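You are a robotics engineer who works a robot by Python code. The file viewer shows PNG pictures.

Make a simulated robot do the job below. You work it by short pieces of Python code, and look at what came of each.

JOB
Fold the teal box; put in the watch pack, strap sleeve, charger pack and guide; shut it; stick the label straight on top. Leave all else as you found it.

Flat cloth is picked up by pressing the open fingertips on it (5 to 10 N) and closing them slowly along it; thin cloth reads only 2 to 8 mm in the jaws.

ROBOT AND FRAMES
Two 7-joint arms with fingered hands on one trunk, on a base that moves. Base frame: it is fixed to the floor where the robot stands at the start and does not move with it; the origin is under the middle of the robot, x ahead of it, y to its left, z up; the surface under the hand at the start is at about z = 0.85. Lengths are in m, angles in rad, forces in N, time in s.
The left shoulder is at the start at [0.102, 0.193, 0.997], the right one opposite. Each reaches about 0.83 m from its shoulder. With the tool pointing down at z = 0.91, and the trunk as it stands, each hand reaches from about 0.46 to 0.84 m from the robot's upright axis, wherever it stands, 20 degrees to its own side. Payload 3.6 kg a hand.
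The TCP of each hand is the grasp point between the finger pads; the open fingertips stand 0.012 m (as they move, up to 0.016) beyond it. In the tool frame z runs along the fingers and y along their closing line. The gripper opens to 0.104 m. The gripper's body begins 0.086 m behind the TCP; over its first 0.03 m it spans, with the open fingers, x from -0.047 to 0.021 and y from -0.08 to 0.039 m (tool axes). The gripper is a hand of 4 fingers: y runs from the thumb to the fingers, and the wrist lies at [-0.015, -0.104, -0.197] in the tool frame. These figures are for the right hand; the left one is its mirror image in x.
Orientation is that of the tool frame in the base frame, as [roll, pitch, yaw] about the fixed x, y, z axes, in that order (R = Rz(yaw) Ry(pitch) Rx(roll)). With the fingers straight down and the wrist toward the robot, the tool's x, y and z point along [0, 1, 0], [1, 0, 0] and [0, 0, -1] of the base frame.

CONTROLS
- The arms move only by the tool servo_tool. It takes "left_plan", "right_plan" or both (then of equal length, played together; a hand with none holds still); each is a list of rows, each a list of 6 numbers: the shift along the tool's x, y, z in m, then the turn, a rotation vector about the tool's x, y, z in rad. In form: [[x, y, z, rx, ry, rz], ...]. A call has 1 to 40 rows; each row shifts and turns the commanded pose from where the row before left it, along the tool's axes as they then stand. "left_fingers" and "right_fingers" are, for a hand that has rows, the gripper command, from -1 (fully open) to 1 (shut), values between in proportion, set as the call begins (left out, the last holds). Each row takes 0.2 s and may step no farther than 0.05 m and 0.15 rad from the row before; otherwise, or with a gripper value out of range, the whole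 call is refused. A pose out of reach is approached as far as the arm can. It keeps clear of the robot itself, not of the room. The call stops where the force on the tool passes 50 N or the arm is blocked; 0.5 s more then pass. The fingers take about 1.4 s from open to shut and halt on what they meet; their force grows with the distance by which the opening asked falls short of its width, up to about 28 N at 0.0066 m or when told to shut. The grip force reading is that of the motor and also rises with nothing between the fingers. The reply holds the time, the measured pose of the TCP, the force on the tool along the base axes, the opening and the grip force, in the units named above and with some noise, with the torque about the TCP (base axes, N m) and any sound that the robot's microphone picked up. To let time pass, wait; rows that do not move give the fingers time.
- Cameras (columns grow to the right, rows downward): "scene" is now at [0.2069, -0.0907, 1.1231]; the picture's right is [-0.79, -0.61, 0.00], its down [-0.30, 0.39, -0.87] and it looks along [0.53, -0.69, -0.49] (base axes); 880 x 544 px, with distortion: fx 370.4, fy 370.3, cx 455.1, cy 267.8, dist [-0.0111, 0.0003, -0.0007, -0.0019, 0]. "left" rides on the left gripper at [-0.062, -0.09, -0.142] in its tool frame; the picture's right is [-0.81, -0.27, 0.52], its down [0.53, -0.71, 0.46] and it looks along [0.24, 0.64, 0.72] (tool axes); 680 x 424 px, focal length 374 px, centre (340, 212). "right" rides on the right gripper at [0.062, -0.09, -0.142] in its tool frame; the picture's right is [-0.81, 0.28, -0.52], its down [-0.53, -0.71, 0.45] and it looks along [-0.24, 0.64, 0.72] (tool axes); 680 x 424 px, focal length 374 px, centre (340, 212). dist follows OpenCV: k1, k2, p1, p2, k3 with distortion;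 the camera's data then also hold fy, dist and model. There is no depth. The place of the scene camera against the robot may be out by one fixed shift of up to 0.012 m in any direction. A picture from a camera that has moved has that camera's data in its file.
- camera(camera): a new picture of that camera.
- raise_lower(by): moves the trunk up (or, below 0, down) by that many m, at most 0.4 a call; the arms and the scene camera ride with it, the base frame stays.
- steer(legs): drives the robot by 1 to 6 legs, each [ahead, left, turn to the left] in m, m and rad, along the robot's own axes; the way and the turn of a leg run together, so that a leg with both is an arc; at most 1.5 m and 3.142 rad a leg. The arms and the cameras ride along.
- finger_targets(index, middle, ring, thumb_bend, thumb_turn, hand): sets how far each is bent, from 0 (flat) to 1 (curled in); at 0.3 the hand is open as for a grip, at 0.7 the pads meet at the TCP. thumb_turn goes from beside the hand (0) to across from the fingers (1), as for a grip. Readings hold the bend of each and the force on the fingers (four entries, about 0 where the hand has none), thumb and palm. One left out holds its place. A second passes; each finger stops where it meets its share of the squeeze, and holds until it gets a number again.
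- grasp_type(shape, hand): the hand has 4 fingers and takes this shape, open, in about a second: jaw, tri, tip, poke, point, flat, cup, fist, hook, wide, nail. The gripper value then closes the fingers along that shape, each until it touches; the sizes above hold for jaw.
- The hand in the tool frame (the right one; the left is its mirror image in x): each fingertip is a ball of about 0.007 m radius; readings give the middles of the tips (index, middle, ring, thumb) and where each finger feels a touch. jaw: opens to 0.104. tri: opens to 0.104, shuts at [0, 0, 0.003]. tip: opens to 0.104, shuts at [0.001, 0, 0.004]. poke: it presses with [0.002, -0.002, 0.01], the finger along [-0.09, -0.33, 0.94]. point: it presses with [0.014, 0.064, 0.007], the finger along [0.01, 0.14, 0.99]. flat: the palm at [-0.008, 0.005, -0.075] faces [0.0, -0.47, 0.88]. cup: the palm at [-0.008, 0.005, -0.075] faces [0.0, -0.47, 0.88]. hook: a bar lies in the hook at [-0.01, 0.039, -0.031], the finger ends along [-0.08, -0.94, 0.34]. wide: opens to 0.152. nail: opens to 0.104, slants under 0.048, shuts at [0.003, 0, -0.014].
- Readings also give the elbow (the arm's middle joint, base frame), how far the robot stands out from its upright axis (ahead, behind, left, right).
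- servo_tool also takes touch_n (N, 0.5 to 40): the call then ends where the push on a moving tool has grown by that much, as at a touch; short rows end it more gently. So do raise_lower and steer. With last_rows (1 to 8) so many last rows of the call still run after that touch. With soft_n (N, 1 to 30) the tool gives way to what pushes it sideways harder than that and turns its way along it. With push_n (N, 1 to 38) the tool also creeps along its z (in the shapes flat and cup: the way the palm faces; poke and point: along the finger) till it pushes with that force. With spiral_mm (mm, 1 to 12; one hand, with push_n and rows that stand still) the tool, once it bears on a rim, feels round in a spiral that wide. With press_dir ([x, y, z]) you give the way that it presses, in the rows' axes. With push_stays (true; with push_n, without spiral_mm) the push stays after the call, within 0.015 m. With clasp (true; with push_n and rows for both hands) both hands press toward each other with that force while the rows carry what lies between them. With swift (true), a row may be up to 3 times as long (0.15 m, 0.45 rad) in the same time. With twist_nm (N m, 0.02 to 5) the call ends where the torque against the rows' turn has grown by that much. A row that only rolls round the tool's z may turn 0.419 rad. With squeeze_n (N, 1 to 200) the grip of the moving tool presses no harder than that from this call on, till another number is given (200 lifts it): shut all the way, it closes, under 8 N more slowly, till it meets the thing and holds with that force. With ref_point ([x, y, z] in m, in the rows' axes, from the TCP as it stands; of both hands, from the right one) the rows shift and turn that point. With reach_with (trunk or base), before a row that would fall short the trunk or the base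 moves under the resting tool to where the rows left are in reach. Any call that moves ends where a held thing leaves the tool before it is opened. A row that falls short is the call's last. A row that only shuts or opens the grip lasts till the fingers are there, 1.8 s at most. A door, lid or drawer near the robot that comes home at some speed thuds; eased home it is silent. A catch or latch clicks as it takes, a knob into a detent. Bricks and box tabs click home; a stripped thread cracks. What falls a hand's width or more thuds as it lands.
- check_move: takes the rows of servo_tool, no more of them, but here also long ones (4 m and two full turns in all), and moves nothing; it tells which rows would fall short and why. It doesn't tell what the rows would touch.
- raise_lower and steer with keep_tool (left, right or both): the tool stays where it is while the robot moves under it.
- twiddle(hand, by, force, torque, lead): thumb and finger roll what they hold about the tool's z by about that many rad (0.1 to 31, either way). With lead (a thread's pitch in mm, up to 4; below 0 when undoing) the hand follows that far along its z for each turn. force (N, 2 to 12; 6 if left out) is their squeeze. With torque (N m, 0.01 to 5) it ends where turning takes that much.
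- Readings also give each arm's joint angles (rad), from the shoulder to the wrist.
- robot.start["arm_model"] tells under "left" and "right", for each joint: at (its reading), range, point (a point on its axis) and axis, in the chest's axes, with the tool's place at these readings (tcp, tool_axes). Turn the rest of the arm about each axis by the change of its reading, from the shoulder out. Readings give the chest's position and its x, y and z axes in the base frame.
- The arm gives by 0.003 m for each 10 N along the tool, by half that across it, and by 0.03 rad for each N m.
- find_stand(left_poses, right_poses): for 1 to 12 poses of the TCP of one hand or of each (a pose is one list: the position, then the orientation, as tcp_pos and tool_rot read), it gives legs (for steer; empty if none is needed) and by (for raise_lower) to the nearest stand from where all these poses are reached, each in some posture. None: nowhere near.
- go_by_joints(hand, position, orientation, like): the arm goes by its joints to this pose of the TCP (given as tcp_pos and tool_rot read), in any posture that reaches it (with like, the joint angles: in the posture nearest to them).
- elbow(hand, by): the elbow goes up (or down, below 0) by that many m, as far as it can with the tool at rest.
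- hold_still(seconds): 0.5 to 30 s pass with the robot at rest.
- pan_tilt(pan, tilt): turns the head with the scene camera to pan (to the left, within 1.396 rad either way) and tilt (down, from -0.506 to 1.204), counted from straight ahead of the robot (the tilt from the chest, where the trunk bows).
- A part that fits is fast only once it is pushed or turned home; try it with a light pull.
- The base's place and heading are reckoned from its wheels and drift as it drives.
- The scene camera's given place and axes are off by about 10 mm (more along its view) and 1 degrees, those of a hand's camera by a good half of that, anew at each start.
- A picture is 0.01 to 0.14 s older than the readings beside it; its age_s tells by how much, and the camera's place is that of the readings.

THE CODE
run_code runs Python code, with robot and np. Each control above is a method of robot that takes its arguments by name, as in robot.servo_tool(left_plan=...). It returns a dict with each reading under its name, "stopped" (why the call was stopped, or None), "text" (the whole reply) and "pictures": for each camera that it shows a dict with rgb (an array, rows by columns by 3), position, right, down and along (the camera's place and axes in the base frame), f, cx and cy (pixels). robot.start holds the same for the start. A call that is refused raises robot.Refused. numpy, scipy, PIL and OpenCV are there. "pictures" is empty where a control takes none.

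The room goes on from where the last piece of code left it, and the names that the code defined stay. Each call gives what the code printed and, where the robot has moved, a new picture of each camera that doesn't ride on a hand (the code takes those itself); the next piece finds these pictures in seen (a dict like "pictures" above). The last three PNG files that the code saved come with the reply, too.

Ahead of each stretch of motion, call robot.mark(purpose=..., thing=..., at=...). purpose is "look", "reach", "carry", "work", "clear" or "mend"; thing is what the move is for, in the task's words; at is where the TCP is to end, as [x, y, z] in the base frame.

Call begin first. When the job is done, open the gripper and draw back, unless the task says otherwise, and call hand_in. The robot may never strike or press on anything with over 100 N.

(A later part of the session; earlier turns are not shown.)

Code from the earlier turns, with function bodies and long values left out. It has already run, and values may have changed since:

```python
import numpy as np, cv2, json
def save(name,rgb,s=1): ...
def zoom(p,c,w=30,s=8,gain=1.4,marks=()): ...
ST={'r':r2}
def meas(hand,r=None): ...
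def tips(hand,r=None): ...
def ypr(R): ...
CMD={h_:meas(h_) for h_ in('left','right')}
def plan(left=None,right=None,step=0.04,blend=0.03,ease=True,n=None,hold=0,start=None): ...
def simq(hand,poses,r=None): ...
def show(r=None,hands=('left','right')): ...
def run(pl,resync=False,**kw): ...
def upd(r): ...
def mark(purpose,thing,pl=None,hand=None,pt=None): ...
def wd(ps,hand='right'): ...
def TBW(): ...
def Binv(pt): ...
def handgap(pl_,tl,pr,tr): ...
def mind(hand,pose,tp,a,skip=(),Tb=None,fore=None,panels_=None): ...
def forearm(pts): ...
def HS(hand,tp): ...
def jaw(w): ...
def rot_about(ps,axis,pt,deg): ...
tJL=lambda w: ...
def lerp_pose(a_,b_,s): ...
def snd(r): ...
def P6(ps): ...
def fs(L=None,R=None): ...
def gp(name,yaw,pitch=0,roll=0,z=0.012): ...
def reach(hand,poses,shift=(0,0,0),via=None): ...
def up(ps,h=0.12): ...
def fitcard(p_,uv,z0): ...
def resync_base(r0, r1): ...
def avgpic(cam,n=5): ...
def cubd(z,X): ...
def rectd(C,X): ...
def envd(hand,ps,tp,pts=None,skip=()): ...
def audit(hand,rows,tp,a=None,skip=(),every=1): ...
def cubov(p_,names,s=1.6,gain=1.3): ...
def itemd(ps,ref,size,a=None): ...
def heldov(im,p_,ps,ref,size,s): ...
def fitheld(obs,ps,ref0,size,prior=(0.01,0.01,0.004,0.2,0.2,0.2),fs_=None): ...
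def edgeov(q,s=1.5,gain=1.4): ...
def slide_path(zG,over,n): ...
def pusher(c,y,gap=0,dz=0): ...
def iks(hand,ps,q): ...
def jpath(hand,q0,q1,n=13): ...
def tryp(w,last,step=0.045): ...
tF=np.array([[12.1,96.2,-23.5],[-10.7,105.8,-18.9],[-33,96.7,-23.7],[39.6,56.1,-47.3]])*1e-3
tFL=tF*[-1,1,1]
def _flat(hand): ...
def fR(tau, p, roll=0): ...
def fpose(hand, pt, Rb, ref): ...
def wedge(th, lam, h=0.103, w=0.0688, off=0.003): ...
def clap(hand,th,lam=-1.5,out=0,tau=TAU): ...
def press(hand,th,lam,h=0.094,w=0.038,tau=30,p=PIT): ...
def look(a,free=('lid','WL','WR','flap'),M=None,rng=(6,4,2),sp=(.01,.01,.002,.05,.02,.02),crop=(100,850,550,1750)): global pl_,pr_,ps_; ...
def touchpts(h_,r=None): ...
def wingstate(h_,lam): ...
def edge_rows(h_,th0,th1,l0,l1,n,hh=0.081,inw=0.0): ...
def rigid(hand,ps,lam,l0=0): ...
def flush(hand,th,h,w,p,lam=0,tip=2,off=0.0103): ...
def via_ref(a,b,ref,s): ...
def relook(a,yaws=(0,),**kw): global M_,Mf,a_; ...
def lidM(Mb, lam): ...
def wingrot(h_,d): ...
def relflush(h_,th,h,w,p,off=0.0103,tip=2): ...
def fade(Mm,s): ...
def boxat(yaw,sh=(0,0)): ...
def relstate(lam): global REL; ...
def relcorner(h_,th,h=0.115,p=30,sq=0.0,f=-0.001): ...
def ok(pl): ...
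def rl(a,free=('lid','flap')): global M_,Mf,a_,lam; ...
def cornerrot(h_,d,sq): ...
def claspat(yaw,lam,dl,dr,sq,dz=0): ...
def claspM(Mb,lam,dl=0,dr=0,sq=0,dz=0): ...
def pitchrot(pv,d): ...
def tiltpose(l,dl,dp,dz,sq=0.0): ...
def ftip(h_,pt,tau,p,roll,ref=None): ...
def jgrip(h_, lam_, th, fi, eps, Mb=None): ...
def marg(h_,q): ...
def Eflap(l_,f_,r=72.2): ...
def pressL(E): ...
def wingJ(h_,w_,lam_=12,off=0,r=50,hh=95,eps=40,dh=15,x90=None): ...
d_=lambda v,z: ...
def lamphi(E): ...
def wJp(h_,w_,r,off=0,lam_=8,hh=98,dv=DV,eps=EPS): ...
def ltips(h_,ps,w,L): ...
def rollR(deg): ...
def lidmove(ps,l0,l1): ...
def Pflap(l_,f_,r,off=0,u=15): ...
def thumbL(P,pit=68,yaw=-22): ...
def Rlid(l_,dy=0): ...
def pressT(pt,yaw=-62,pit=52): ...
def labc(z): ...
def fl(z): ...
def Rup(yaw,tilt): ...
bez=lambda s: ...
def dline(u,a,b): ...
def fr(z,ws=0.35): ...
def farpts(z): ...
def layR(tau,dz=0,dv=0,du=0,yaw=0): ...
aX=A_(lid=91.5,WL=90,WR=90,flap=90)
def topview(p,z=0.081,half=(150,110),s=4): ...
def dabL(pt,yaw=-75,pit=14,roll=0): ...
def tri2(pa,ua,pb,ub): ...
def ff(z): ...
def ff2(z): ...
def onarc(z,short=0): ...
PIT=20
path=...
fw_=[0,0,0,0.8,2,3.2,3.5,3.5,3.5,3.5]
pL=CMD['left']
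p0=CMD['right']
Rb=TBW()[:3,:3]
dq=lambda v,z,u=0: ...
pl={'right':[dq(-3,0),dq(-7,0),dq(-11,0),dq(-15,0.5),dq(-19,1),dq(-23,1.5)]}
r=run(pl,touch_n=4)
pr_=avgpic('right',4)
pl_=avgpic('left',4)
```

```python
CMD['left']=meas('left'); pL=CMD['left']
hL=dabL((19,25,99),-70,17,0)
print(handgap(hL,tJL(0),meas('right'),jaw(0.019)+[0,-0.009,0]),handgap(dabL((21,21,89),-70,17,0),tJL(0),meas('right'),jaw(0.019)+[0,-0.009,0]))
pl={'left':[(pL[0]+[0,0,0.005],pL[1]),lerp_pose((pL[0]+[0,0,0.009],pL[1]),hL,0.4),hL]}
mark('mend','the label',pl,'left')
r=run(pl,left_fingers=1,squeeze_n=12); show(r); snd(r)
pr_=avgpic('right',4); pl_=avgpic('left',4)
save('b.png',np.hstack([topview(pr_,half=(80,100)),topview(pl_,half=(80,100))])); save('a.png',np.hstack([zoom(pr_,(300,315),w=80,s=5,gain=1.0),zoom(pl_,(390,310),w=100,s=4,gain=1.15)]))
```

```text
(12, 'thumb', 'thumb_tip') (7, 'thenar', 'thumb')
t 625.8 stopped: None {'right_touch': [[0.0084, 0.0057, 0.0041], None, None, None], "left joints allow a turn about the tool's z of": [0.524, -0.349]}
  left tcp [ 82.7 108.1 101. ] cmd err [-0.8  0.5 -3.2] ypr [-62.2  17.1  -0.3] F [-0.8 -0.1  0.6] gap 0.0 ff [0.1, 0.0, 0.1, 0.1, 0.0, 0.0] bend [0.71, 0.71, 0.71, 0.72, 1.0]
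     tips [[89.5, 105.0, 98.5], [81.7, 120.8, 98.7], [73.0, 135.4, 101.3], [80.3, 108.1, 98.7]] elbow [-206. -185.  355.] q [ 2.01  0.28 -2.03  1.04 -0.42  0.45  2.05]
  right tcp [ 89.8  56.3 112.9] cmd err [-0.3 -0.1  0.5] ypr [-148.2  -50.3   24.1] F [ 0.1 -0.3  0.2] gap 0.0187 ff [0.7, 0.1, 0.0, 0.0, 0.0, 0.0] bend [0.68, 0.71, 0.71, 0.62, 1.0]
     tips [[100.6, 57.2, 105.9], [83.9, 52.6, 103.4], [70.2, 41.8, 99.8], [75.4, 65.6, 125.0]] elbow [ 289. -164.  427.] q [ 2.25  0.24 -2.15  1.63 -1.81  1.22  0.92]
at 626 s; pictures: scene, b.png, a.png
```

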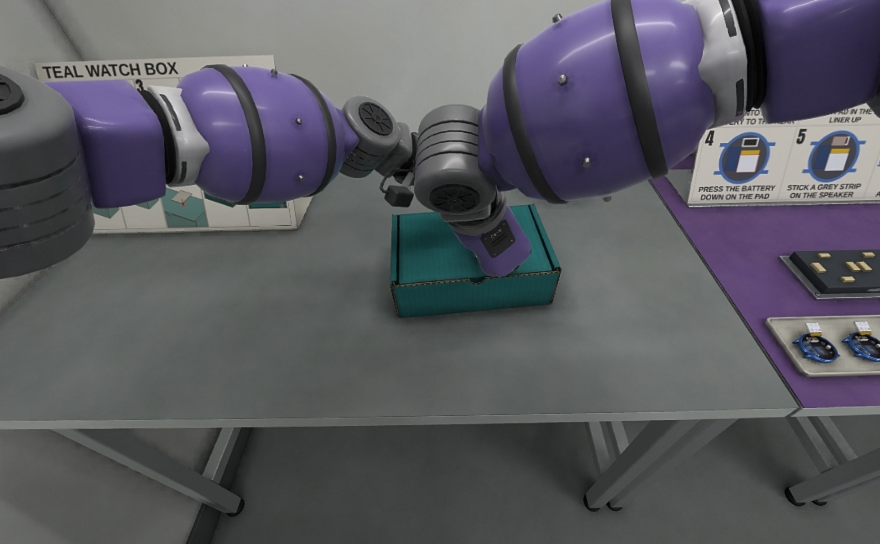

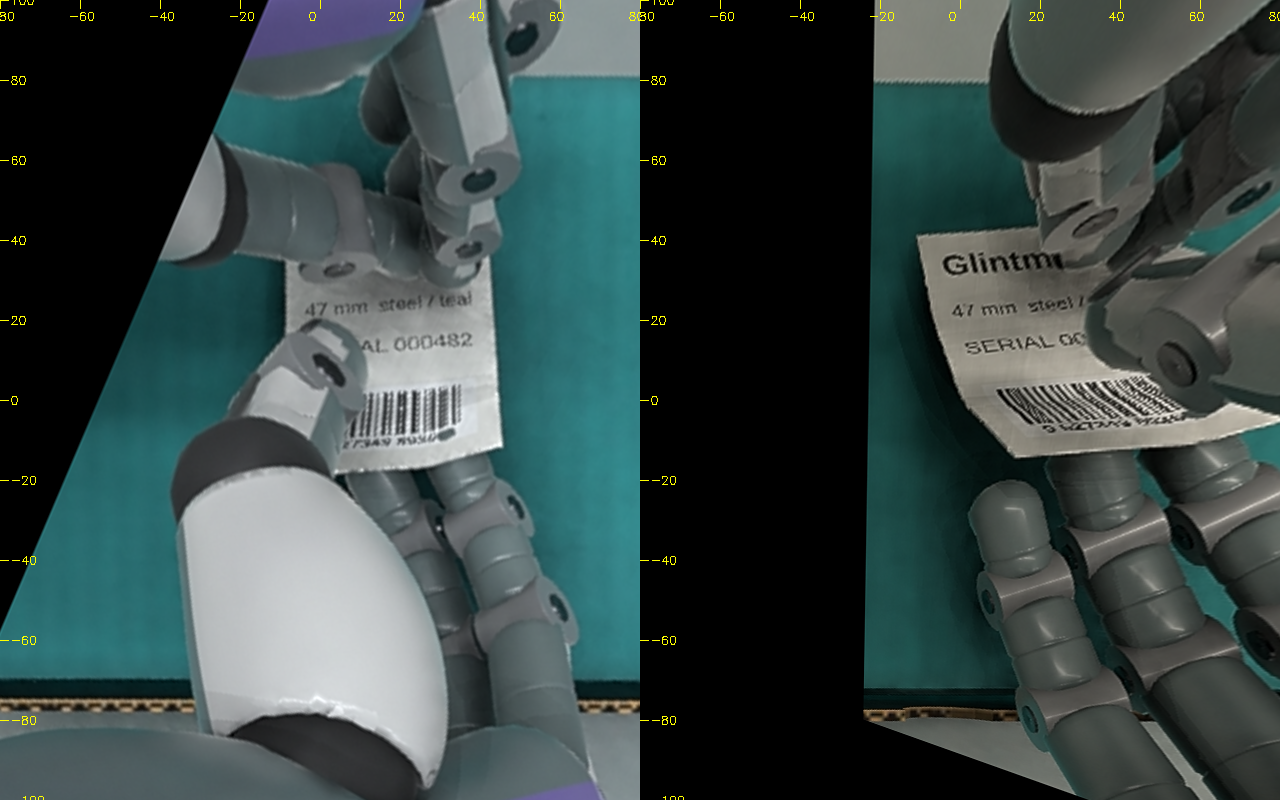

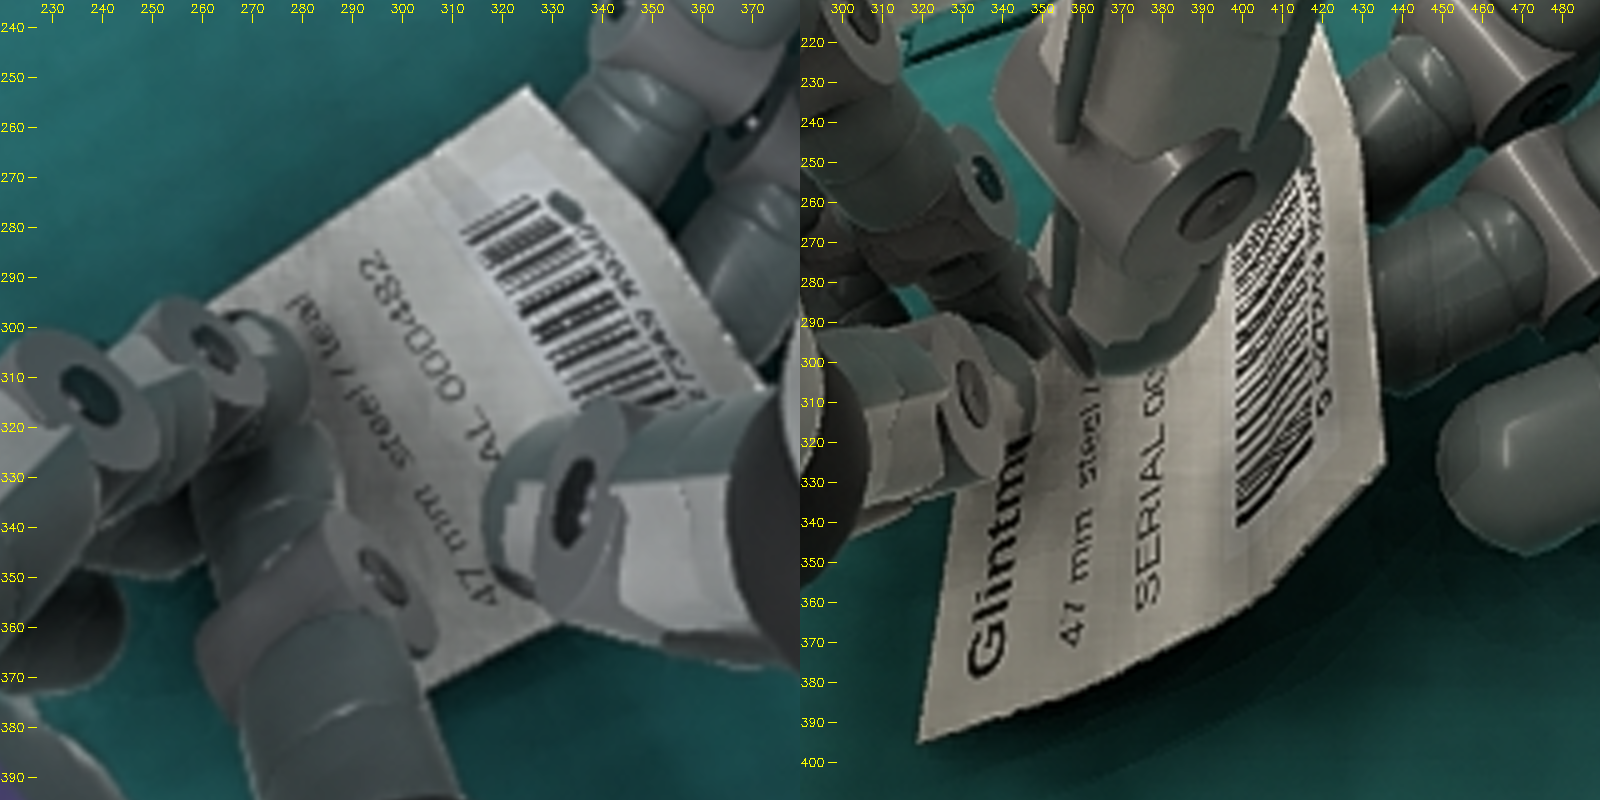

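```python
CMD['left']=meas('left'); CMD['right']=meas('right'); Rb=TBW()[:3,:3]
iR=tips('right')[0]; print('index',(Binv(iR)*1000).round(1))
qR=rot_about(CMD['right'],[0,0,1],iR,-4.0); qR=(qR[0]+Rb@np.array([0.001,0,0]),qR[1])
tC=tFL.copy(); tC[1]=(0.75*tF[1]+0.25*jaw(.104)[1])*[-1,1,1]
def padL(pt,tau=74,p=31,roll=84,ref=None): return fpose('left',np.array(pt,float)*1e-3*[-1,1,1],fR(tau,p,roll),tC[1]*[-1,1,1] if ref is None else ref)
pP=padL((22,27,88)); print(ypr(pP[1]),wd([pP],'left'),[(Binv(pP[0]+pP[1]@t)*1000).round().tolist() for t in tC],mind('left',pP,tC,aX,skip=('middle_tip',)))
tRn=(tips('right')-CMD['right'][0])@CMD['right'][1]
def hgap(pl_,tl,pr,tr):
    C1,R1_,N1=HS('left',tl); C2,R2_,N2=HS('right',tr)
    Dm=np.linalg.norm((C1@pl_[1].T+pl_[0])[:,None]-(C2@pr[1].T+pr[0])[None],axis=2)-R1_[:,None]-R2_[None]
    i,j=np.unravel_index(Dm.argmin(),Dm.shape); return round(Dm.min()*1000),str(N1[i]),str(N2[j])
print('gap at press',hgap(pP,tC,qR,tRn))
for tau,p,roll in((74,31,75),(82,31,84),(82,31,72),(90,31,80)):
    q_=padL((22,27,88),tau,p,roll); print(tau,p,roll,hgap(q_,tC,qR,tRn),wd([q_],'left'),[(Binv(q_[0]+q_[1]@t)*1000).round().tolist() for t in tC])
```

```text
index [ 35.2 -25.  105.9]
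[-62.8  10.5  -5.1] [0.521] [[29.0, 6.0, 101.0], [22.0, 27.0, 88.0], [15.0, 49.0, 97.0], [-4.0, -32.0, 119.0]] (np.float64(-1.4), 'thumb:lid')
gap at press (0, 'index_tip', 'thumb_tip')
74 31 75 (1, 'index_tip', 'thumb_tip') [0.522] [[30.0, 9.0, 103.0], [22.0, 27.0, 88.0], [13.0, 49.0, 94.0], [-0.0, -30.0, 126.0]]
82 31 84 (3, 'index_tip', 'thumb_tip') [0.55] [[26.0, 6.0, 101.0], [22.0, 27.0, 88.0], [18.0, 50.0, 97.0], [-12.0, -28.0, 119.0]]
82 31 72 (5, 'index_tip', 'thumb_tip') [0.552] [[28.0, 9.0, 104.0], [22.0, 27.0, 88.0], [16.0, 50.0, 93.0], [-7.0, -25.0, 128.0]]
90 31 80 (7, 'index_tip', 'thumb_tip') [0.582] [[24.0, 6.0, 102.0], [22.0, 27.0, 88.0], [21.0, 51.0, 95.0], [-17.0, -23.0, 122.0]]
at 626 s; pictures: none, as the robot has not moved
```

```python
tC=tFL.copy(); tC[0]=(0.65*tF[0]+0.35*jaw(.104)[0]+[0,0.002,0.003])*[-1,1,1]
def padL(pt,tau=74,p=31,roll=84): return fpose('left',np.array(pt,float)*1e-3*[-1,1,1],fR(tau,p,roll),tC[0]*[-1,1,1])
for tau,p,roll in((74,33,84),(74,33,70),(80,33,75),(68,33,75),(74,28,70),(80,36,80)):
    q_=padL((22,26,88),tau,p,roll); print(tau,p,roll,hgap(q_,tC,qR,tRn),wd([q_],'left'),mind('left',q_,tC,aX,skip=('index_tip',)),[(Binv(q_[0]+q_[1]@t)*1000).round().tolist() for t in tC],ypr(q_[1]))
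```

```text
74 33 84 (0, 'thumb_tip', 'thumb_tip') [0.542] (np.float64(3.0), 'thumb:lid') [[22.0, 26.0, 88.0], [33.0, 53.0, 97.0], [16.0, 71.0, 99.0], [-1.0, -11.0, 122.0]] [-62.6   8.5  -5. ]
74 33 70 (-2, 'thumb_tip', 'thumb_tip') [0.543] (np.float64(-2.2), 'ring_tip:lid') [[22.0, 26.0, 88.0], [29.0, 55.0, 92.0], [10.0, 71.0, 89.0], [1.0, -6.0, 128.0]] [-54.7   7.  -16.7]
80 33 75 (3, 'thumb_tip', 'thumb_tip') [0.565] (np.float64(1.2), 'ring_tip:lid') [[22.0, 26.0, 88.0], [33.0, 53.0, 94.0], [17.0, 72.0, 93.0], [-3.0, -5.0, 126.0]] [-63.6   7.7 -12.5]
68 33 75 (-5, 'thumb_tip', 'thumb_tip') [0.522] (np.float64(1.2), 'ring_tip:lid') [[22.0, 26.0, 88.0], [27.0, 55.0, 94.0], [8.0, 70.0, 93.0], [4.0, -10.0, 126.0]] [-51.6   7.7 -12.5]
74 28 70 (1, 'thumb_tip', 'thumb_tip') [0.544] (np.float64(-2.1), 'ring_tip:lid') [[22.0, 26.0, 88.0], [29.0, 55.0, 93.0], [10.0, 71.0, 89.0], [-2.0, -7.0, 125.0]] [-56.2  12.1 -17.6]
80 36 80 (1, 'thumb_tip', 'thumb_tip') [0.564] (np.float64(3.8), 'middle_tip:lid') [[22.0, 26.0, 88.0], [35.0, 52.0, 95.0], [20.0, 72.0, 96.0], [-2.0, -7.0, 125.0]] [-66.    5.2  -8.1]
at 626 s; pictures: none, as the robot has not moved
```

```python
def edgeL(pt,tau=70,p=14,roll=8): return fpose('left',np.array(pt,float)*1e-3*[-1,1,1],fR(tau,p,roll),tF[2])
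qL=np.array(ST['r']['left_joint angles'])
for tau,p,roll in((70,14,8),(78,14,5),(78,14,15),(85,14,10),(64,14,0)):
    q_=edgeL((22,26,88),tau,p,roll); s_=simq('left',[lerp_pose(CMD['left'],q_,s) for s in np.linspace(.1,1,10)])[-1]
    print(tau,p,roll,hgap(q_,tFL,qR,tRn),wd([q_],'left'),mind('left',q_,tFL,aX,skip=('ring_tip',),fore=forearm(s_[2])),envd('left',q_,tFL,s_[2]),s_[0].round(2),round(s_[1]*1000),[(Binv(q_[0]+q_[1]@t)*1000).round().tolist() for t in tFL])
```

```text
70 14 8 (11, 'thumb_tip', 'thumb') [0.506] (np.float64(6.7), 'ring:lid') (204.0, 'middle_tip:label') [ 1.77  0.59 -1.87  1.34  0.15  0.54  2.62] 0 [[34.0, 23.0, 131.0], [36.0, 31.0, 107.0], [22.0, 26.0, 88.0], [3.0, -2.0, 168.0]]
78 14 5 (18, 'thumb_tip', 'thumb') [0.537] (np.float64(6.0), 'ring:lid') (204.0, 'middle_tip:label') [ 1.8   0.51 -1.92  1.13  0.13  0.81  2.69] 0 [[33.0, 24.0, 132.0], [37.0, 30.0, 107.0], [22.0, 26.0, 88.0], [-2.0, 5.0, 169.0]]
78 14 15 (7, 'thumb_tip', 'thumb') [0.535] (np.float64(8.0), 'ring:lid') (206.0, 'middle_tip:label') [ 1.79  0.52 -1.91  1.15  0.07  0.78  2.55] 0 [[35.0, 16.0, 130.0], [37.0, 26.0, 107.0], [22.0, 26.0, 88.0], [0.0, -7.0, 165.0]]
85 14 10 (16, 'thumb_tip', 'thumb') [0.564] (np.float64(6.9), 'ring:lid') (186.0, 'fore:card') [ 1.78  0.43 -1.93  0.91  0.07  1.04  2.64] 0 [[33.0, 19.0, 131.0], [37.0, 26.0, 107.0], [22.0, 26.0, 88.0], [-4.0, 2.0, 167.0]]
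64 14 0 (17, 'thumb_tip', 'thumb') [0.487] (np.float64(5.2), 'ring:lid') (202.0, 'middle_tip:label') [ 1.73  0.63 -1.8   1.45  0.23  0.37  2.67] 0 [[32.0, 30.0, 132.0], [34.0, 35.0, 107.0], [22.0, 26.0, 88.0], [2.0, 6.0, 170.0]]
at 626 s; pictures: none, as the robot has not moved
```

```python
hE=edgeL((-38,48,122),74,15,0)
p0=CMD['left']; w1=(p0[0]+Rb@np.array([-0.018,0.008,0.022]),lerp_pose(p0,hE,0.08)[1]); w2=lerp_pose(p0,hE,0.55); w2=(w2[0]+Rb@np.array([-0.012,0.02,0.018]),w2[1])
pa=plan(left=[w1,w2,hE],step=0.035,blend=0.02)['left']; n=len(pa); sq=simq('left',pa)
pr=[lerp_pose(CMD['right'],qR,s) for s in np.clip((np.arange(n)-1)/5,0,1)]
print([(hgap(a,tJL(0),b,tRn)[0],mind('left',a,tJL(0),aX,fore=forearm(s_[2]))[0]) for a,b,s_ in zip(pa,pr,sq)],sq[-1][0].round(2))
for nm,t in(('open',tJL(.104)),('half',tJL(.05)),('mid',(tJL(.104)+tFL)/2),('flat',tFL)): print(nm,hgap(hE,t,qR,tRn),mind('left',hE,t,aX))
pl={'left':pa,'right':pr}; ok(pl)
```

```text
[(20, np.float64(10.6)), (29, np.float64(23.1)), (28, np.float64(30.9)), (25, np.float64(34.6)), (24, np.float64(36.7)), (24, np.float64(39.0)), (25, np.float64(41.3)), (26, np.float64(43.8)), (28, np.float64(46.3)), (28, np.float64(47.0)), (29, np.float64(47.2)), (31, np.float64(47.5)), (34, np.float64(48.1)), (38, np.float64(49.0)), (41, np.float64(50.0)), (44, np.float64(48.7)), (44, np.float64(48.0))] [ 1.89  0.64 -1.96  1.19  0.15  0.83  2.83]
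open (27, 'middle_tip', 'thumb') (np.float64(40.6), 'ring_tip:lid')
half (34, 'index_tip', 'thumb') (np.float64(44.8), 'ring:lid')
mid (43, 'middle_tip', 'thumb_tip') (np.float64(35.8), 'ring_tip:lid')
flat (63, 'middle_tip', 'thumb_tip') (np.float64(31.0), 'ring_tip:lid')
every row is in reach
at 626 s; pictures: scene
```

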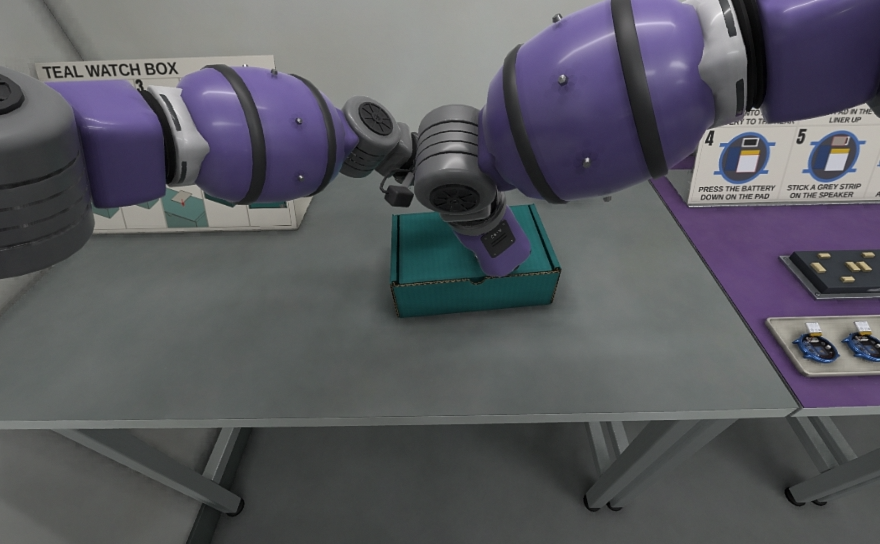

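```python
mark('mend','the label',pl,'left')
r=run(pl); show(r); snd(r)
if not r['stopped']:
    r=upd(robot.grasp_type(shape='flat',hand='left')); show(r); snd(r)
pr_=avgpic('right',4); pl_=avgpic('left',4)
save('b.png',np.hstack([topview(pr_,half=(80,100)),topview(pl_,half=(80,100))])); save('a.png',np.hstack([pr_['rgb'],pl_['rgb']]))
```

```text
t 629.6 stopped: None {'right_touch': [[0.0077, 0.0047, 0.0044], None, None, None], "left joints allow a turn about the tool's z of": [0.873, -0.349], "right joints allow a turn about the tool's z of": [3.491, -1.92]}
  left tcp [ 10.8  25.5 167.3] cmd err [ 1.7 -0.  -1.2] ypr [ 23.  -46.8 -74.7] F [ 0.3  0.3 -0.4] gap 0.0 ff [0.0, 0.0, 0.0, 0.0, 0.0, 0.0] bend [0.71, 0.71, 0.71, 0.72, 1.0]
     tips [[17.0, 27.8, 171.6], [12.8, 26.6, 154.6], [6.2, 26.0, 138.8], [11.0, 22.3, 166.5]] elbow [-307. -234.  326.] q [ 1.89  0.65 -1.95  1.2   0.13  0.81  2.84]
  right tcp [ 91.3  58.7 112.8] cmd err [ 0.6  1.6 -0.1] ypr [-152.4  -50.6   24.1] F [-0.1  0.4 -0.3] gap 0.0187 ff [0.7, 0.0, 0.0, 0.2, 0.1, 0.0] bend [0.68, 0.71, 0.71, 0.62, 1.0]
     tips [[102.2, 58.9, 105.8], [85.2, 55.5, 103.3], [70.7, 45.8, 99.7], [77.7, 69.1, 125.0]] elbow [ 285. -157.  419.] q [ 2.23  0.22 -2.12  1.6  -1.8   1.27  0.96]
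t 630.5 stopped: None {'right_touch': [[0.0072, 0.0049, 0.0043], None, None, None]}
  left tcp [ 10.9  25.6 167.3] cmd err [ 1.7  0.1 -1.2] ypr [ 23.  -46.8 -74.7] F [-0.6 -0.2  0.2] gap 0.0959 ff [0.0, 0.0, 0.0, 0.0, 0.0, 0.0] bend [0.02, 0.05, 0.06, 0.33, 0.07]
     tips [[29.0, 120.7, 164.6], [34.9, 119.4, 139.9], [23.1, 110.0, 121.8], [1.4, 98.7, 207.6]] elbow [-307. -234.  326.] q [ 1.89  0.64 -1.95  1.2   0.13  0.81  2.84]
  right tcp [ 91.2  58.8 112.8] cmd err [ 0.5  1.6 -0.1] ypr [-152.3  -50.6   24.1] F [0.1 0.8 0.8] gap 0.0187 ff [0.6, 0.1, 0.1, 0.0, 0.1, 0.0] bend [0.68, 0.71, 0.71, 0.62, 1.0]
     tips [[102.1, 58.9, 105.8], [85.1, 55.6, 103.3], [70.6, 45.8, 99.7], [77.6, 69.1, 125.0]] elbow [ 285. -157.  419.] q [ 2.23  0.22 -2.12  1.6  -1.8   1.27  0.96]
at 630 s; pictures: scene, b.png, a.png
```

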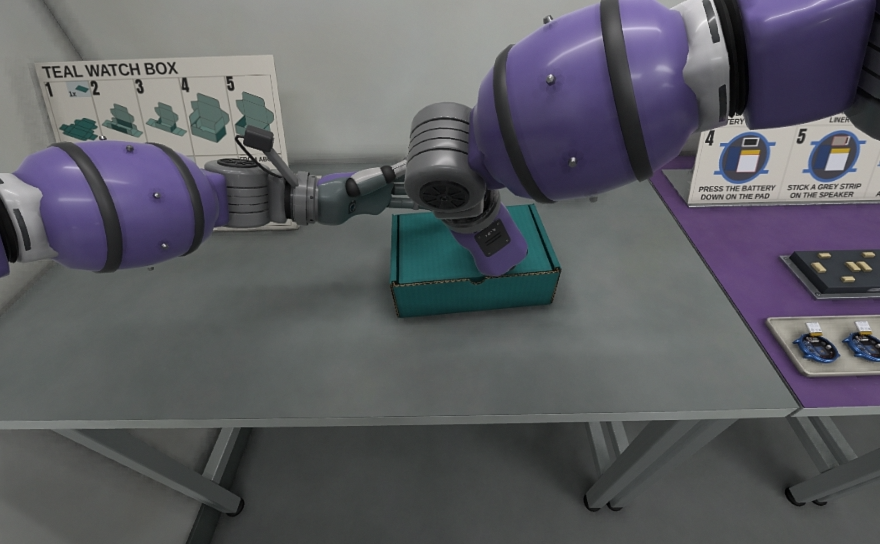

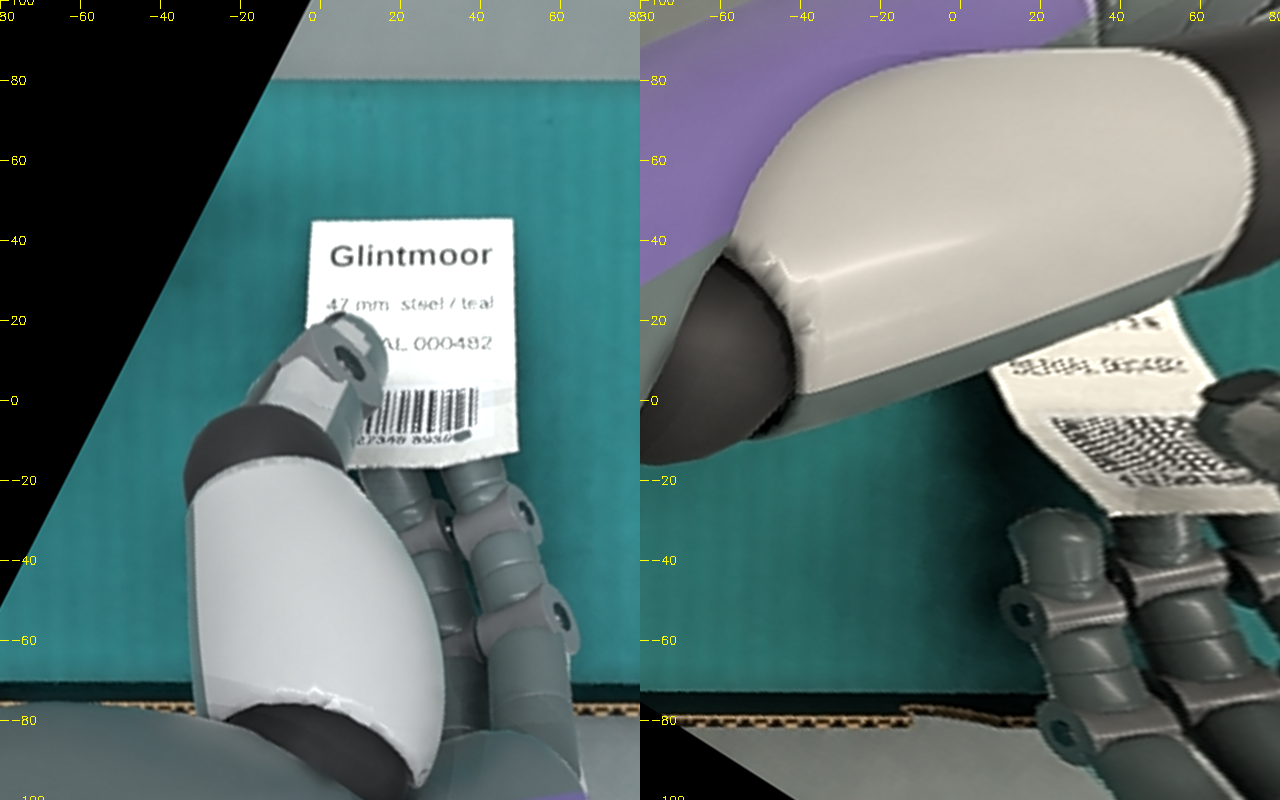

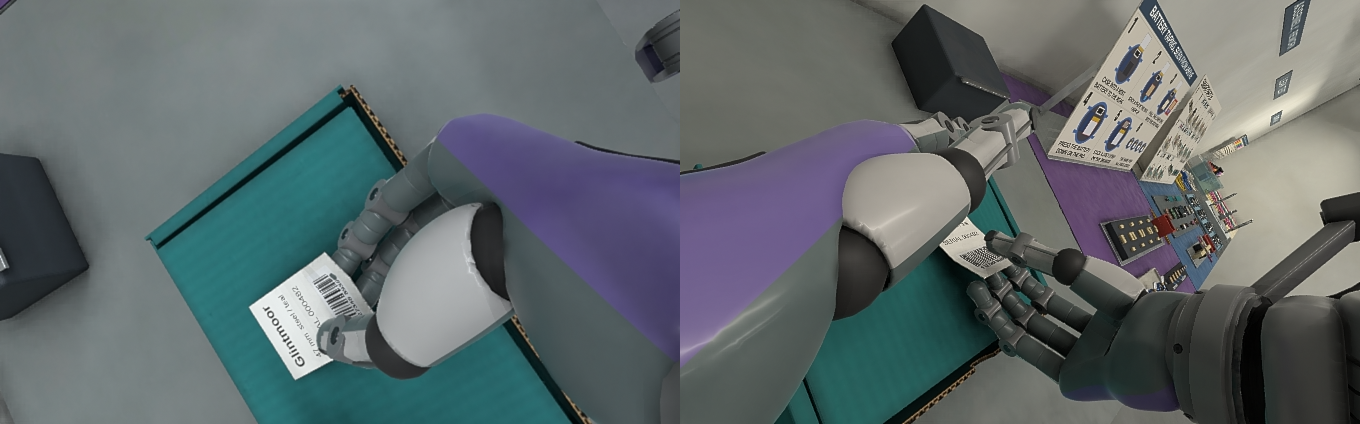

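```python
CMD['left']=meas('left'); p0=CMD['right']; Rb=TBW()[:3,:3]
path=[(-26,44,118),(-6,36,110),(12,30,102),(22,27,96),(24,26,92),(24,26,89),(24,26,86),(24,26,83),(24,26,83),(24,26,83)]
fw_=[0,0,0,0.3,1.2,2.2,2.5,2.5,2.5,2.5]
pl={'left':[edgeL(p,74,15,0) for p in path],'right':[(p0[0]+Rb@np.array([0,f,0])*1e-3,p0[1]) for f in fw_]}
print([hgap(a,tFL,b,tRn)[0] for a,b in zip(pl['left'],pl['right'])])
if ok(pl):
    mark('work','the label',pt=pl['left'][5][0])
    r=run(pl); show(r); snd(r)
    print([None if t is None else (Binv(t)*1000).round(1) for t in touchpts('left')],(Binv(tips('left')[2])*1000).round(1))
    pr_=avgpic('right',4); pl_=avgpic('left',4)
    save('b.png',np.hstack([topview(pr_,half=(80,100)),topview(pl_,half=(80,100))])); save('a.png',np.hstack([zoom(pr_,(300,315),w=80,s=5,gain=1.0),zoom(pl_,(330,200),w=100,s=4,gain=1.15)]))
```

```text
[53, 38, 27, 21, 18, 18, 18, 16, 16, 16]
every row is in reach
t 633.0 stopped: None {'left_mean force': [-0.23, -0.25, 1.05], 'left_touch': [None, None, [0.0368, 0.1022, -0.0219], None], 'right_mean force': [0.06, -0.33, -0.22], 'right_touch': [[0.0077, 0.005, 0.0041], None, None, None], "left joints allow a turn about the tool's z of": [0.873, -0.349], "right joints allow a turn about the tool's z of": [3.491, -1.92]}
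  left tcp [ 72.1  13.4 132.1] cmd err [-1.6  0.9  2.6] ypr [ 24.  -48.3 -75. ] F [ 0.2 -0.6  1.7] gap 0.0003 ff [0.1, 0.0, 1.2, 0.1, 0.1, 0.0] bend [0.0, 0.0, 0.0, 0.7, 0.0]
     tips [[90.2, 112.1, 128.9], [94.0, 115.2, 104.7], [81.3, 107.0, 86.2], [62.1, 88.9, 168.3]] elbow [-284. -220.  298.] q [ 1.79  0.54 -1.9   1.22  0.15  0.68  2.77]
  right tcp [ 90.4  59.7 112.2] cmd err [ 0.1  0.1 -0.7] ypr [-152.3  -50.6   24.1] F [-0.8  0.3 -0.8] gap 0.0186 ff [0.6, 0.0, 0.0, 0.1, 0.0, 0.0] bend [0.68, 0.71, 0.71, 0.62, 1.0]
     tips [[101.3, 59.9, 105.2], [84.3, 56.5, 102.7], [69.8, 46.7, 99.1], [76.8, 70.0, 124.4]] elbow [ 284. -160.  422.] q [ 2.23  0.22 -2.12  1.59 -1.8   1.27  0.95]
[None, None, array([26.1, 30.4, 80.6]), None] [23.2 27.  86.2]
at 633 s; pictures: scene, b.png, a.png
```

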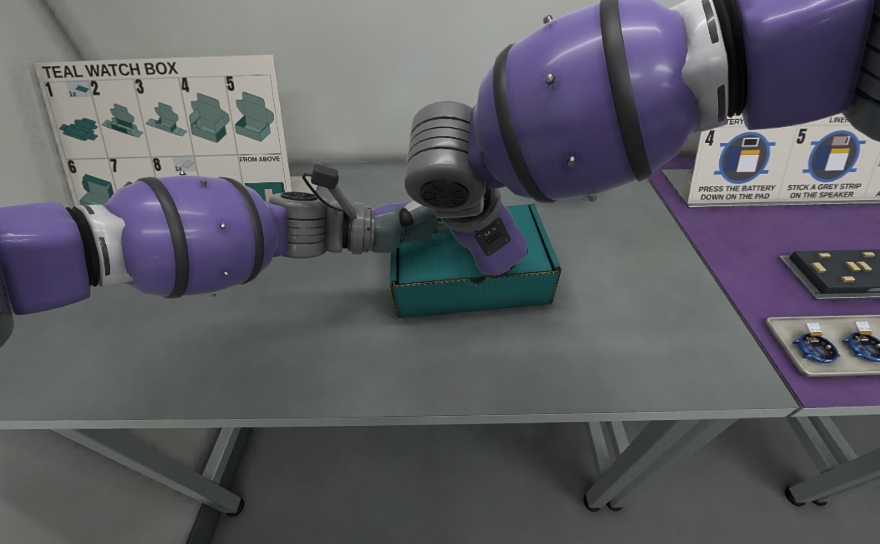

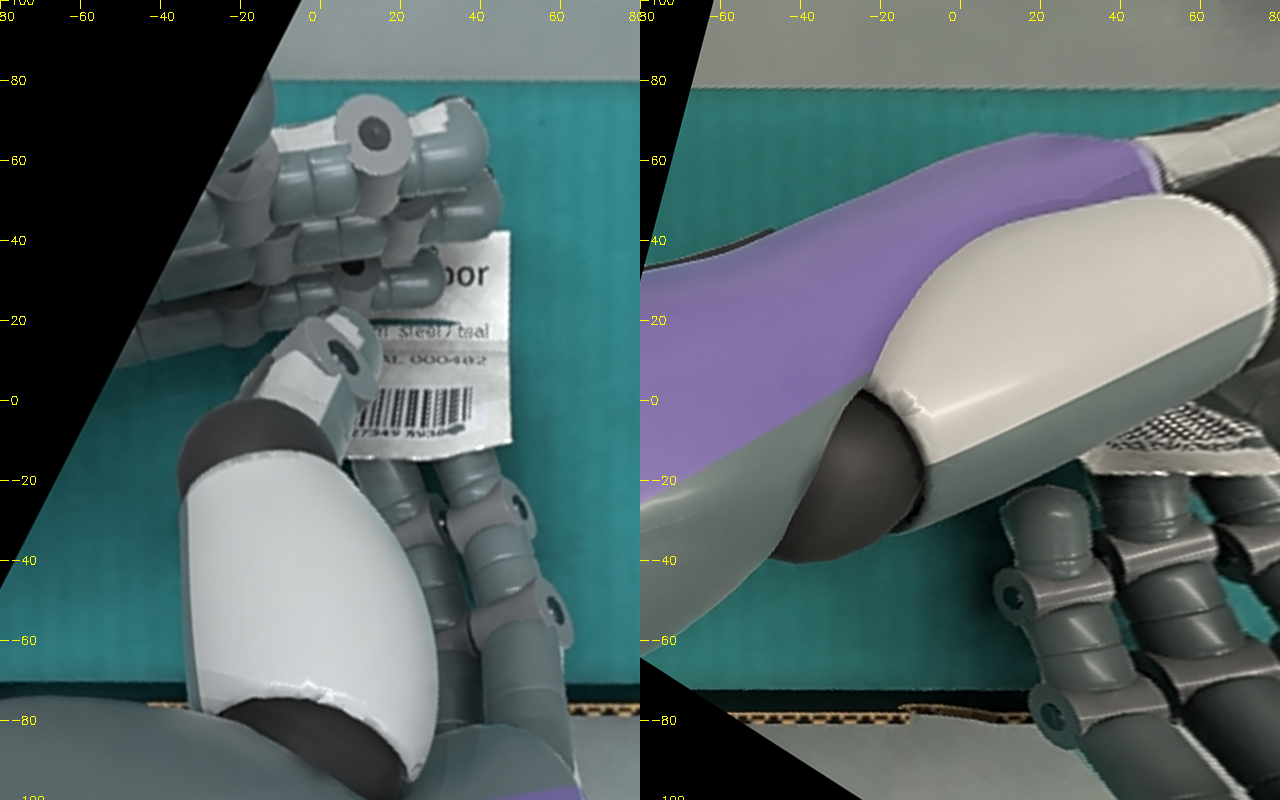

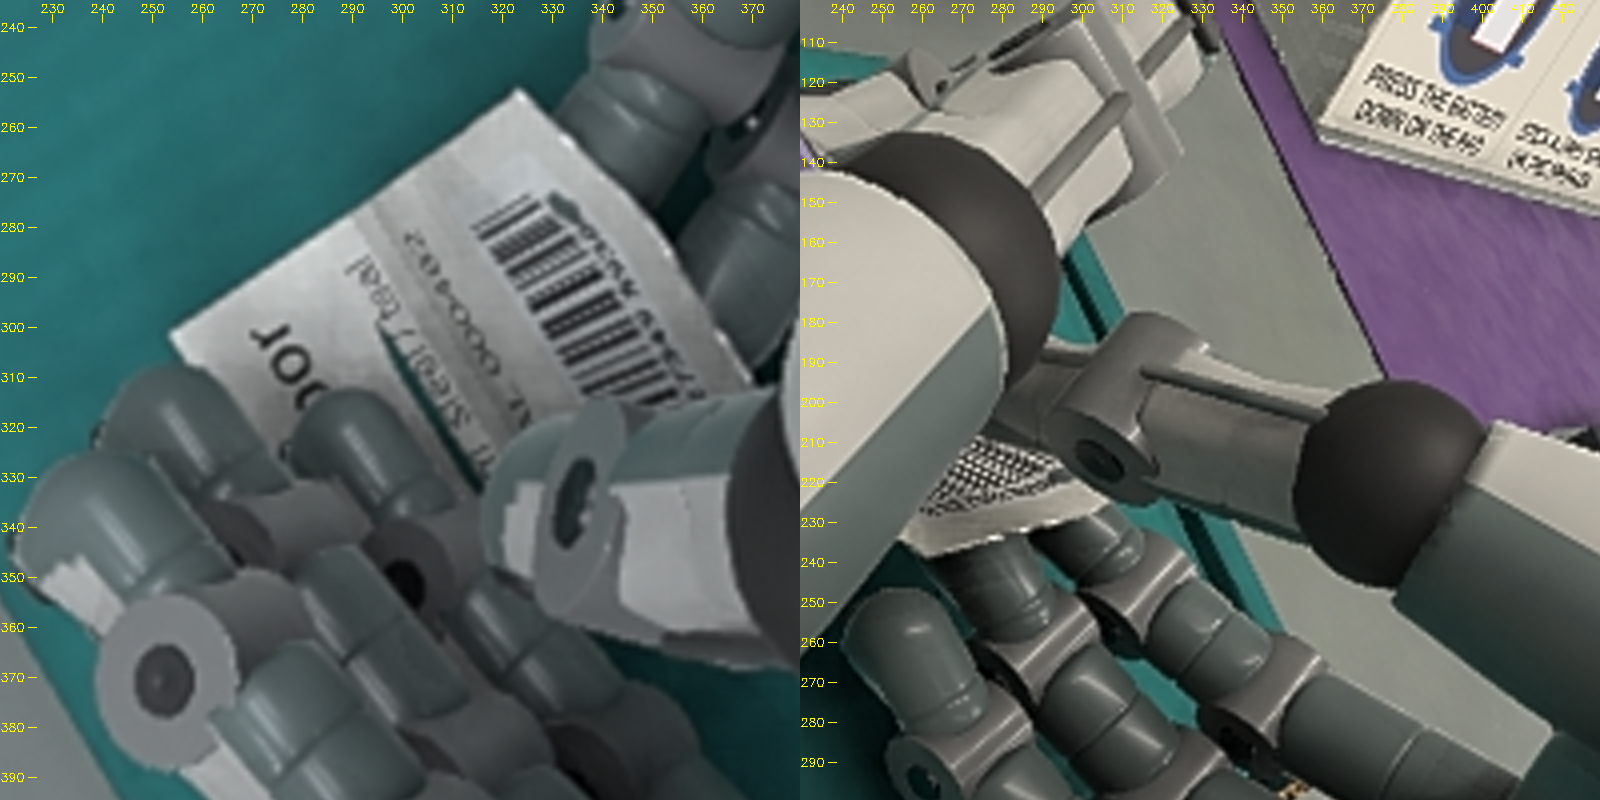

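```python
seq=[((24,26,81),76,16,4),((24,26,78),78,17,8),((24,26,75),79,17.5,11),((24,26,73),79,18,12),((24,26,73),79,18,12),((24,26,73),79,18,12)]
pl={'left':[edgeL(*s) for s in seq]}
print(hgap(edgeL((24,26,86),79,15,12),tFL,meas('right'),tRn))
if ok(pl):
    mark('work','the label',pt=meas('left')[0])
    r=run(pl); show(r); snd(r)
    print([None if t is None else (Binv(t)*1000).round(1) for t in touchpts('left')],(Binv(tips('left')[2])*1000).round(1))
    pr_=avgpic('right',4); pl_=avgpic('left',4)
    save('b.png',np.hstack([topview(pr_,half=(80,100)),zoom(pr_,(300,315),w=80,s=5,gain=1.0)]))
```

```text
(8, 'thumb_tip', 'thumb')
every row is in reach
t 634.7 stopped: None {'left_mean force': [0.81, 2.25, 6.98], 'left_touch': [None, None, [0.0324, 0.1027, -0.0235], None], 'right_mean force': [0.19, -0.19, -0.36], 'right_touch': [[0.0086, 0.0058, 0.0042], None, None, None], "left joints allow a turn about the tool's z of": [0.698, -0.524]}
  left tcp [ 63.5   6.  109.8] cmd err [-0.9 -1.8  4.8] ypr [-19.2 -12.  -68.7] F [-1.  -1.8  8.2] gap 0.0003 ff [0.0, 0.0, 7.7, 0.1, 0.0, 0.0] bend [0.0, 0.0, 0.0, 0.7, 0.0]
     tips [[96.5, 100.1, 122.2], [98.3, 107.3, 98.6], [83.1, 105.9, 85.2], [69.0, 73.6, 159.9]] elbow [-267. -214.  301.] q [ 1.81  0.49 -1.93  1.11  0.03  0.8   2.65]
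  right tcp [ 90.2  59.3 112.4] cmd err [-0.1 -0.3 -0.5] ypr [-152.4  -50.6   24.2] F [ 0.1  0.8 -1.4] gap 0.019 ff [0.6, 0.1, 0.0, 0.0, 0.0, 0.0] bend [0.67, 0.71, 0.71, 0.62, 1.0]
     tips [[101.4, 60.1, 104.3], [84.1, 56.1, 102.9], [69.6, 46.4, 99.3], [76.6, 69.6, 124.6]] elbow [ 284. -160.  422.] q [ 2.23  0.22 -2.12  1.59 -1.8   1.27  0.95]
[None, None, array([27.8, 29.2, 80.2]), None] [24.8 25.6 85.2]
at 635 s; pictures: scene, b.png
```

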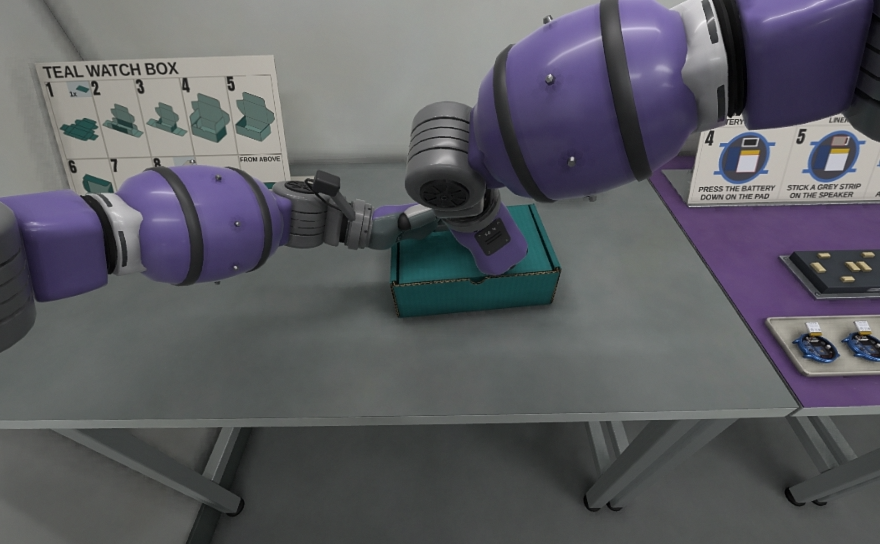

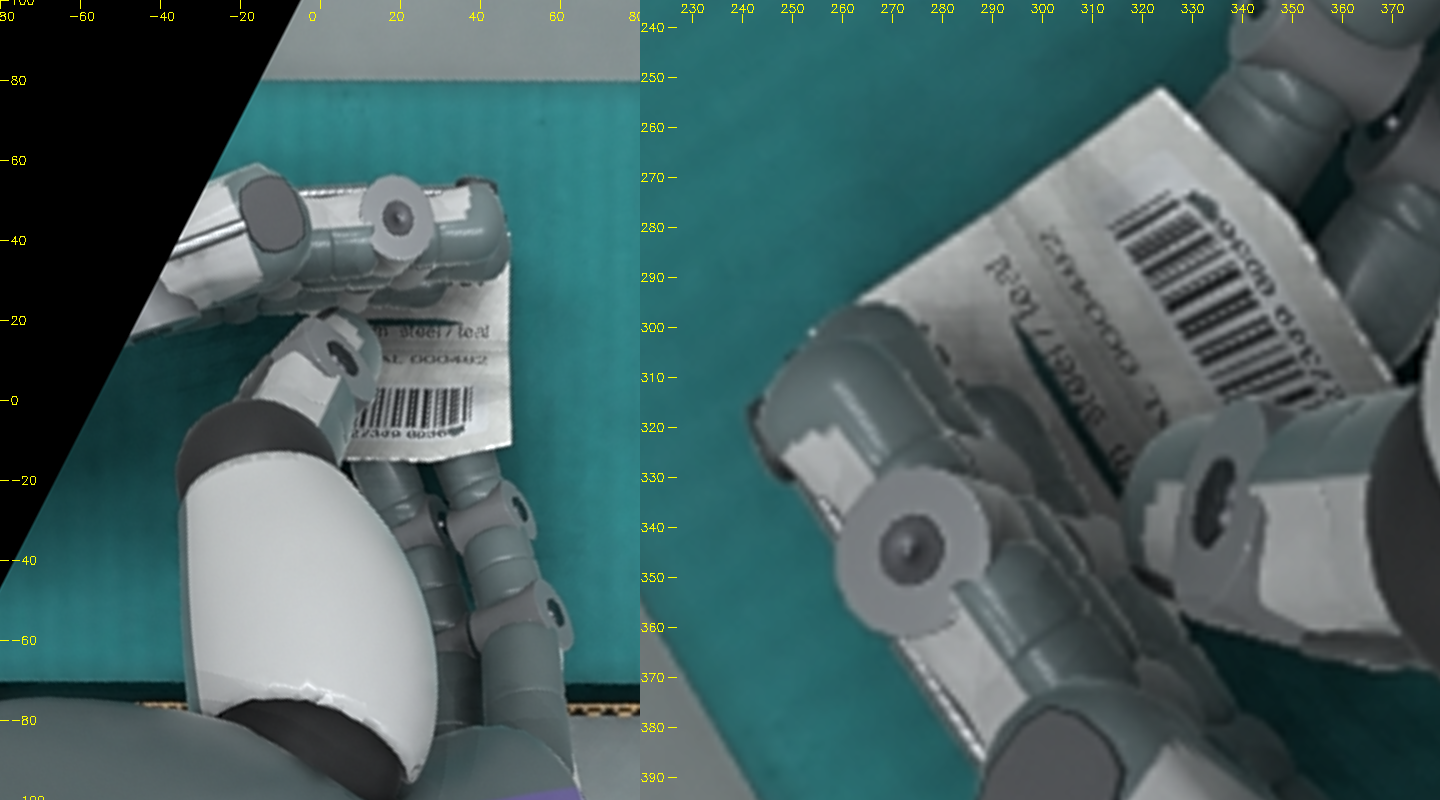

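```python
p0=CMD['right']; Rb=TBW()[:3,:3]; iR=p0[0]+p0[1]@tRn[0]
def peel(unroll,pitch,dv,dz,du=0):
    ps=rot_about(p0,Rb[:,1],iR,unroll); ps=rot_about(ps,Rb[:,0],iR,-pitch); return (ps[0]+Rb@np.array([du,dv,dz])*1e-3,ps[1])
seq=[(0,0,0,0),(0,0,0,0),(4,0,-1,-2),(8,1,-2.5,-4.5),(12,2,-4.5,-7),(13,4,-7.5,-8,0.5),(14,7,-10.5,-8.5,1),(14,10,-13.5,-9,1.5),(14,10,-13.5,-9,1.5),(14,10,-13.5,-9,1.5)]
pr=[peel(*s) for s in seq]; pL=edgeL((24,26,68.5),79,19,12)
print([(mind('right',ps,tRn,aX),hgap(meas('left'),tFL,ps,tRn)[0]) for ps in pr[2:8]],[(Binv(pr[-1][0]+pr[-1][1]@t)*1000).round().tolist() for t in tRn])
pl={'left':[lerp_pose(CMD['left'],pL,0.6)]+[pL]*(len(pr)-1),'right':pr}; ok(pl)
```

```text
[((np.float64(9.2), 'ring:lid'), 3), ((np.float64(9.1), 'ring:lid'), 5), ((np.float64(9.0), 'ring:lid'), 8), ((np.float64(8.3), 'index_tip:lid'), 10), ((np.float64(7.8), 'index_tip:lid'), 12), ((np.float64(7.4), 'index_tip:lid'), 13)] [[38.0, -36.0, 97.0], [20.0, -37.0, 99.0], [4.0, -44.0, 100.0], [20.0, -19.0, 118.0]]
every row is in reach
at 635 s; pictures: scene
```

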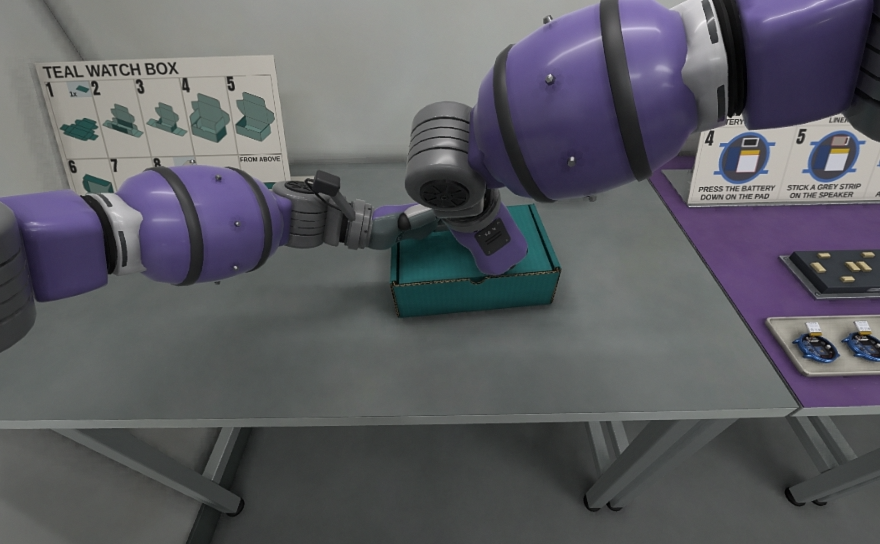

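```python
mark('clear','the label',pl,'right')
r=run(pl); show(r); snd(r)
print([None if t is None else (Binv(t)*1000).round(1) for t in touchpts('left')],(Binv(tips('left')[2])*1000).round(1),[None if t is None else (Binv(t)*1000).round(1) for t in touchpts('right')])
pr_=avgpic('right',4); pl_=avgpic('left',4)
save('b.png',np.hstack([topview(pr_,half=(80,100)),zoom(pr_,(300,300),w=80,s=5,gain=1.0)])); save('a.png',zoom(pl_,(300,230),w=110,s=4,gain=1.15))
```

```text
t 638.0 stopped: None {'left_mean force': [-1.16, 3.89, 15.68], 'left_touch': [None, None, [0.0357, 0.1047, -0.023], None], 'right_mean force': [0.49, -0.54, -0.33], "left joints allow a turn about the tool's z of": [0.698, -0.349], "right joints allow a turn about the tool's z of": [5.585, -2.094]}
  left tcp [ 63.8   6.8 109.9] cmd err [-1.1 -1.2  8.6] ypr [-22.6  -8.6 -67.7] F [-0.1 -3.9 16. ] gap 0.0003 ff [0.1, 0.0, 16.4, 0.1, 0.0, 0.0] bend [0.0, 0.0, 0.0, 0.7, 0.0]
     tips [[97.2, 100.4, 124.5], [98.8, 108.2, 101.2], [82.4, 107.1, 85.2], [69.9, 73.0, 161.8]] elbow [-266. -213.  303.] q [ 1.81  0.49 -1.93  1.12  0.02  0.79  2.63]
  right tcp [ 95.2  49.3 105. ] cmd err [-0.4  1.  -0.9] ypr [-152.2  -46.     7.9] F [-0.5 -0.1  0.4] gap 0.0183 ff [0.0, 0.1, 0.1, 0.0, 0.1, 0.0] bend [0.68, 0.71, 0.71, 0.62, 1.0]
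     tips [[103.7, 47.9, 95.8], [87.1, 44.6, 97.8], [72.3, 34.9, 99.4], [84.4, 62.4, 117.5]] elbow [ 328. -165.  408.] q [ 2.18  0.37 -2.    1.55 -1.6   1.19  0.75]
[None, None, array([29. , 32.5, 79.6]), None] [24.2 27.  85.2] [None, None, None, None]
at 638 s; pictures: scene, b.png, a.png
```

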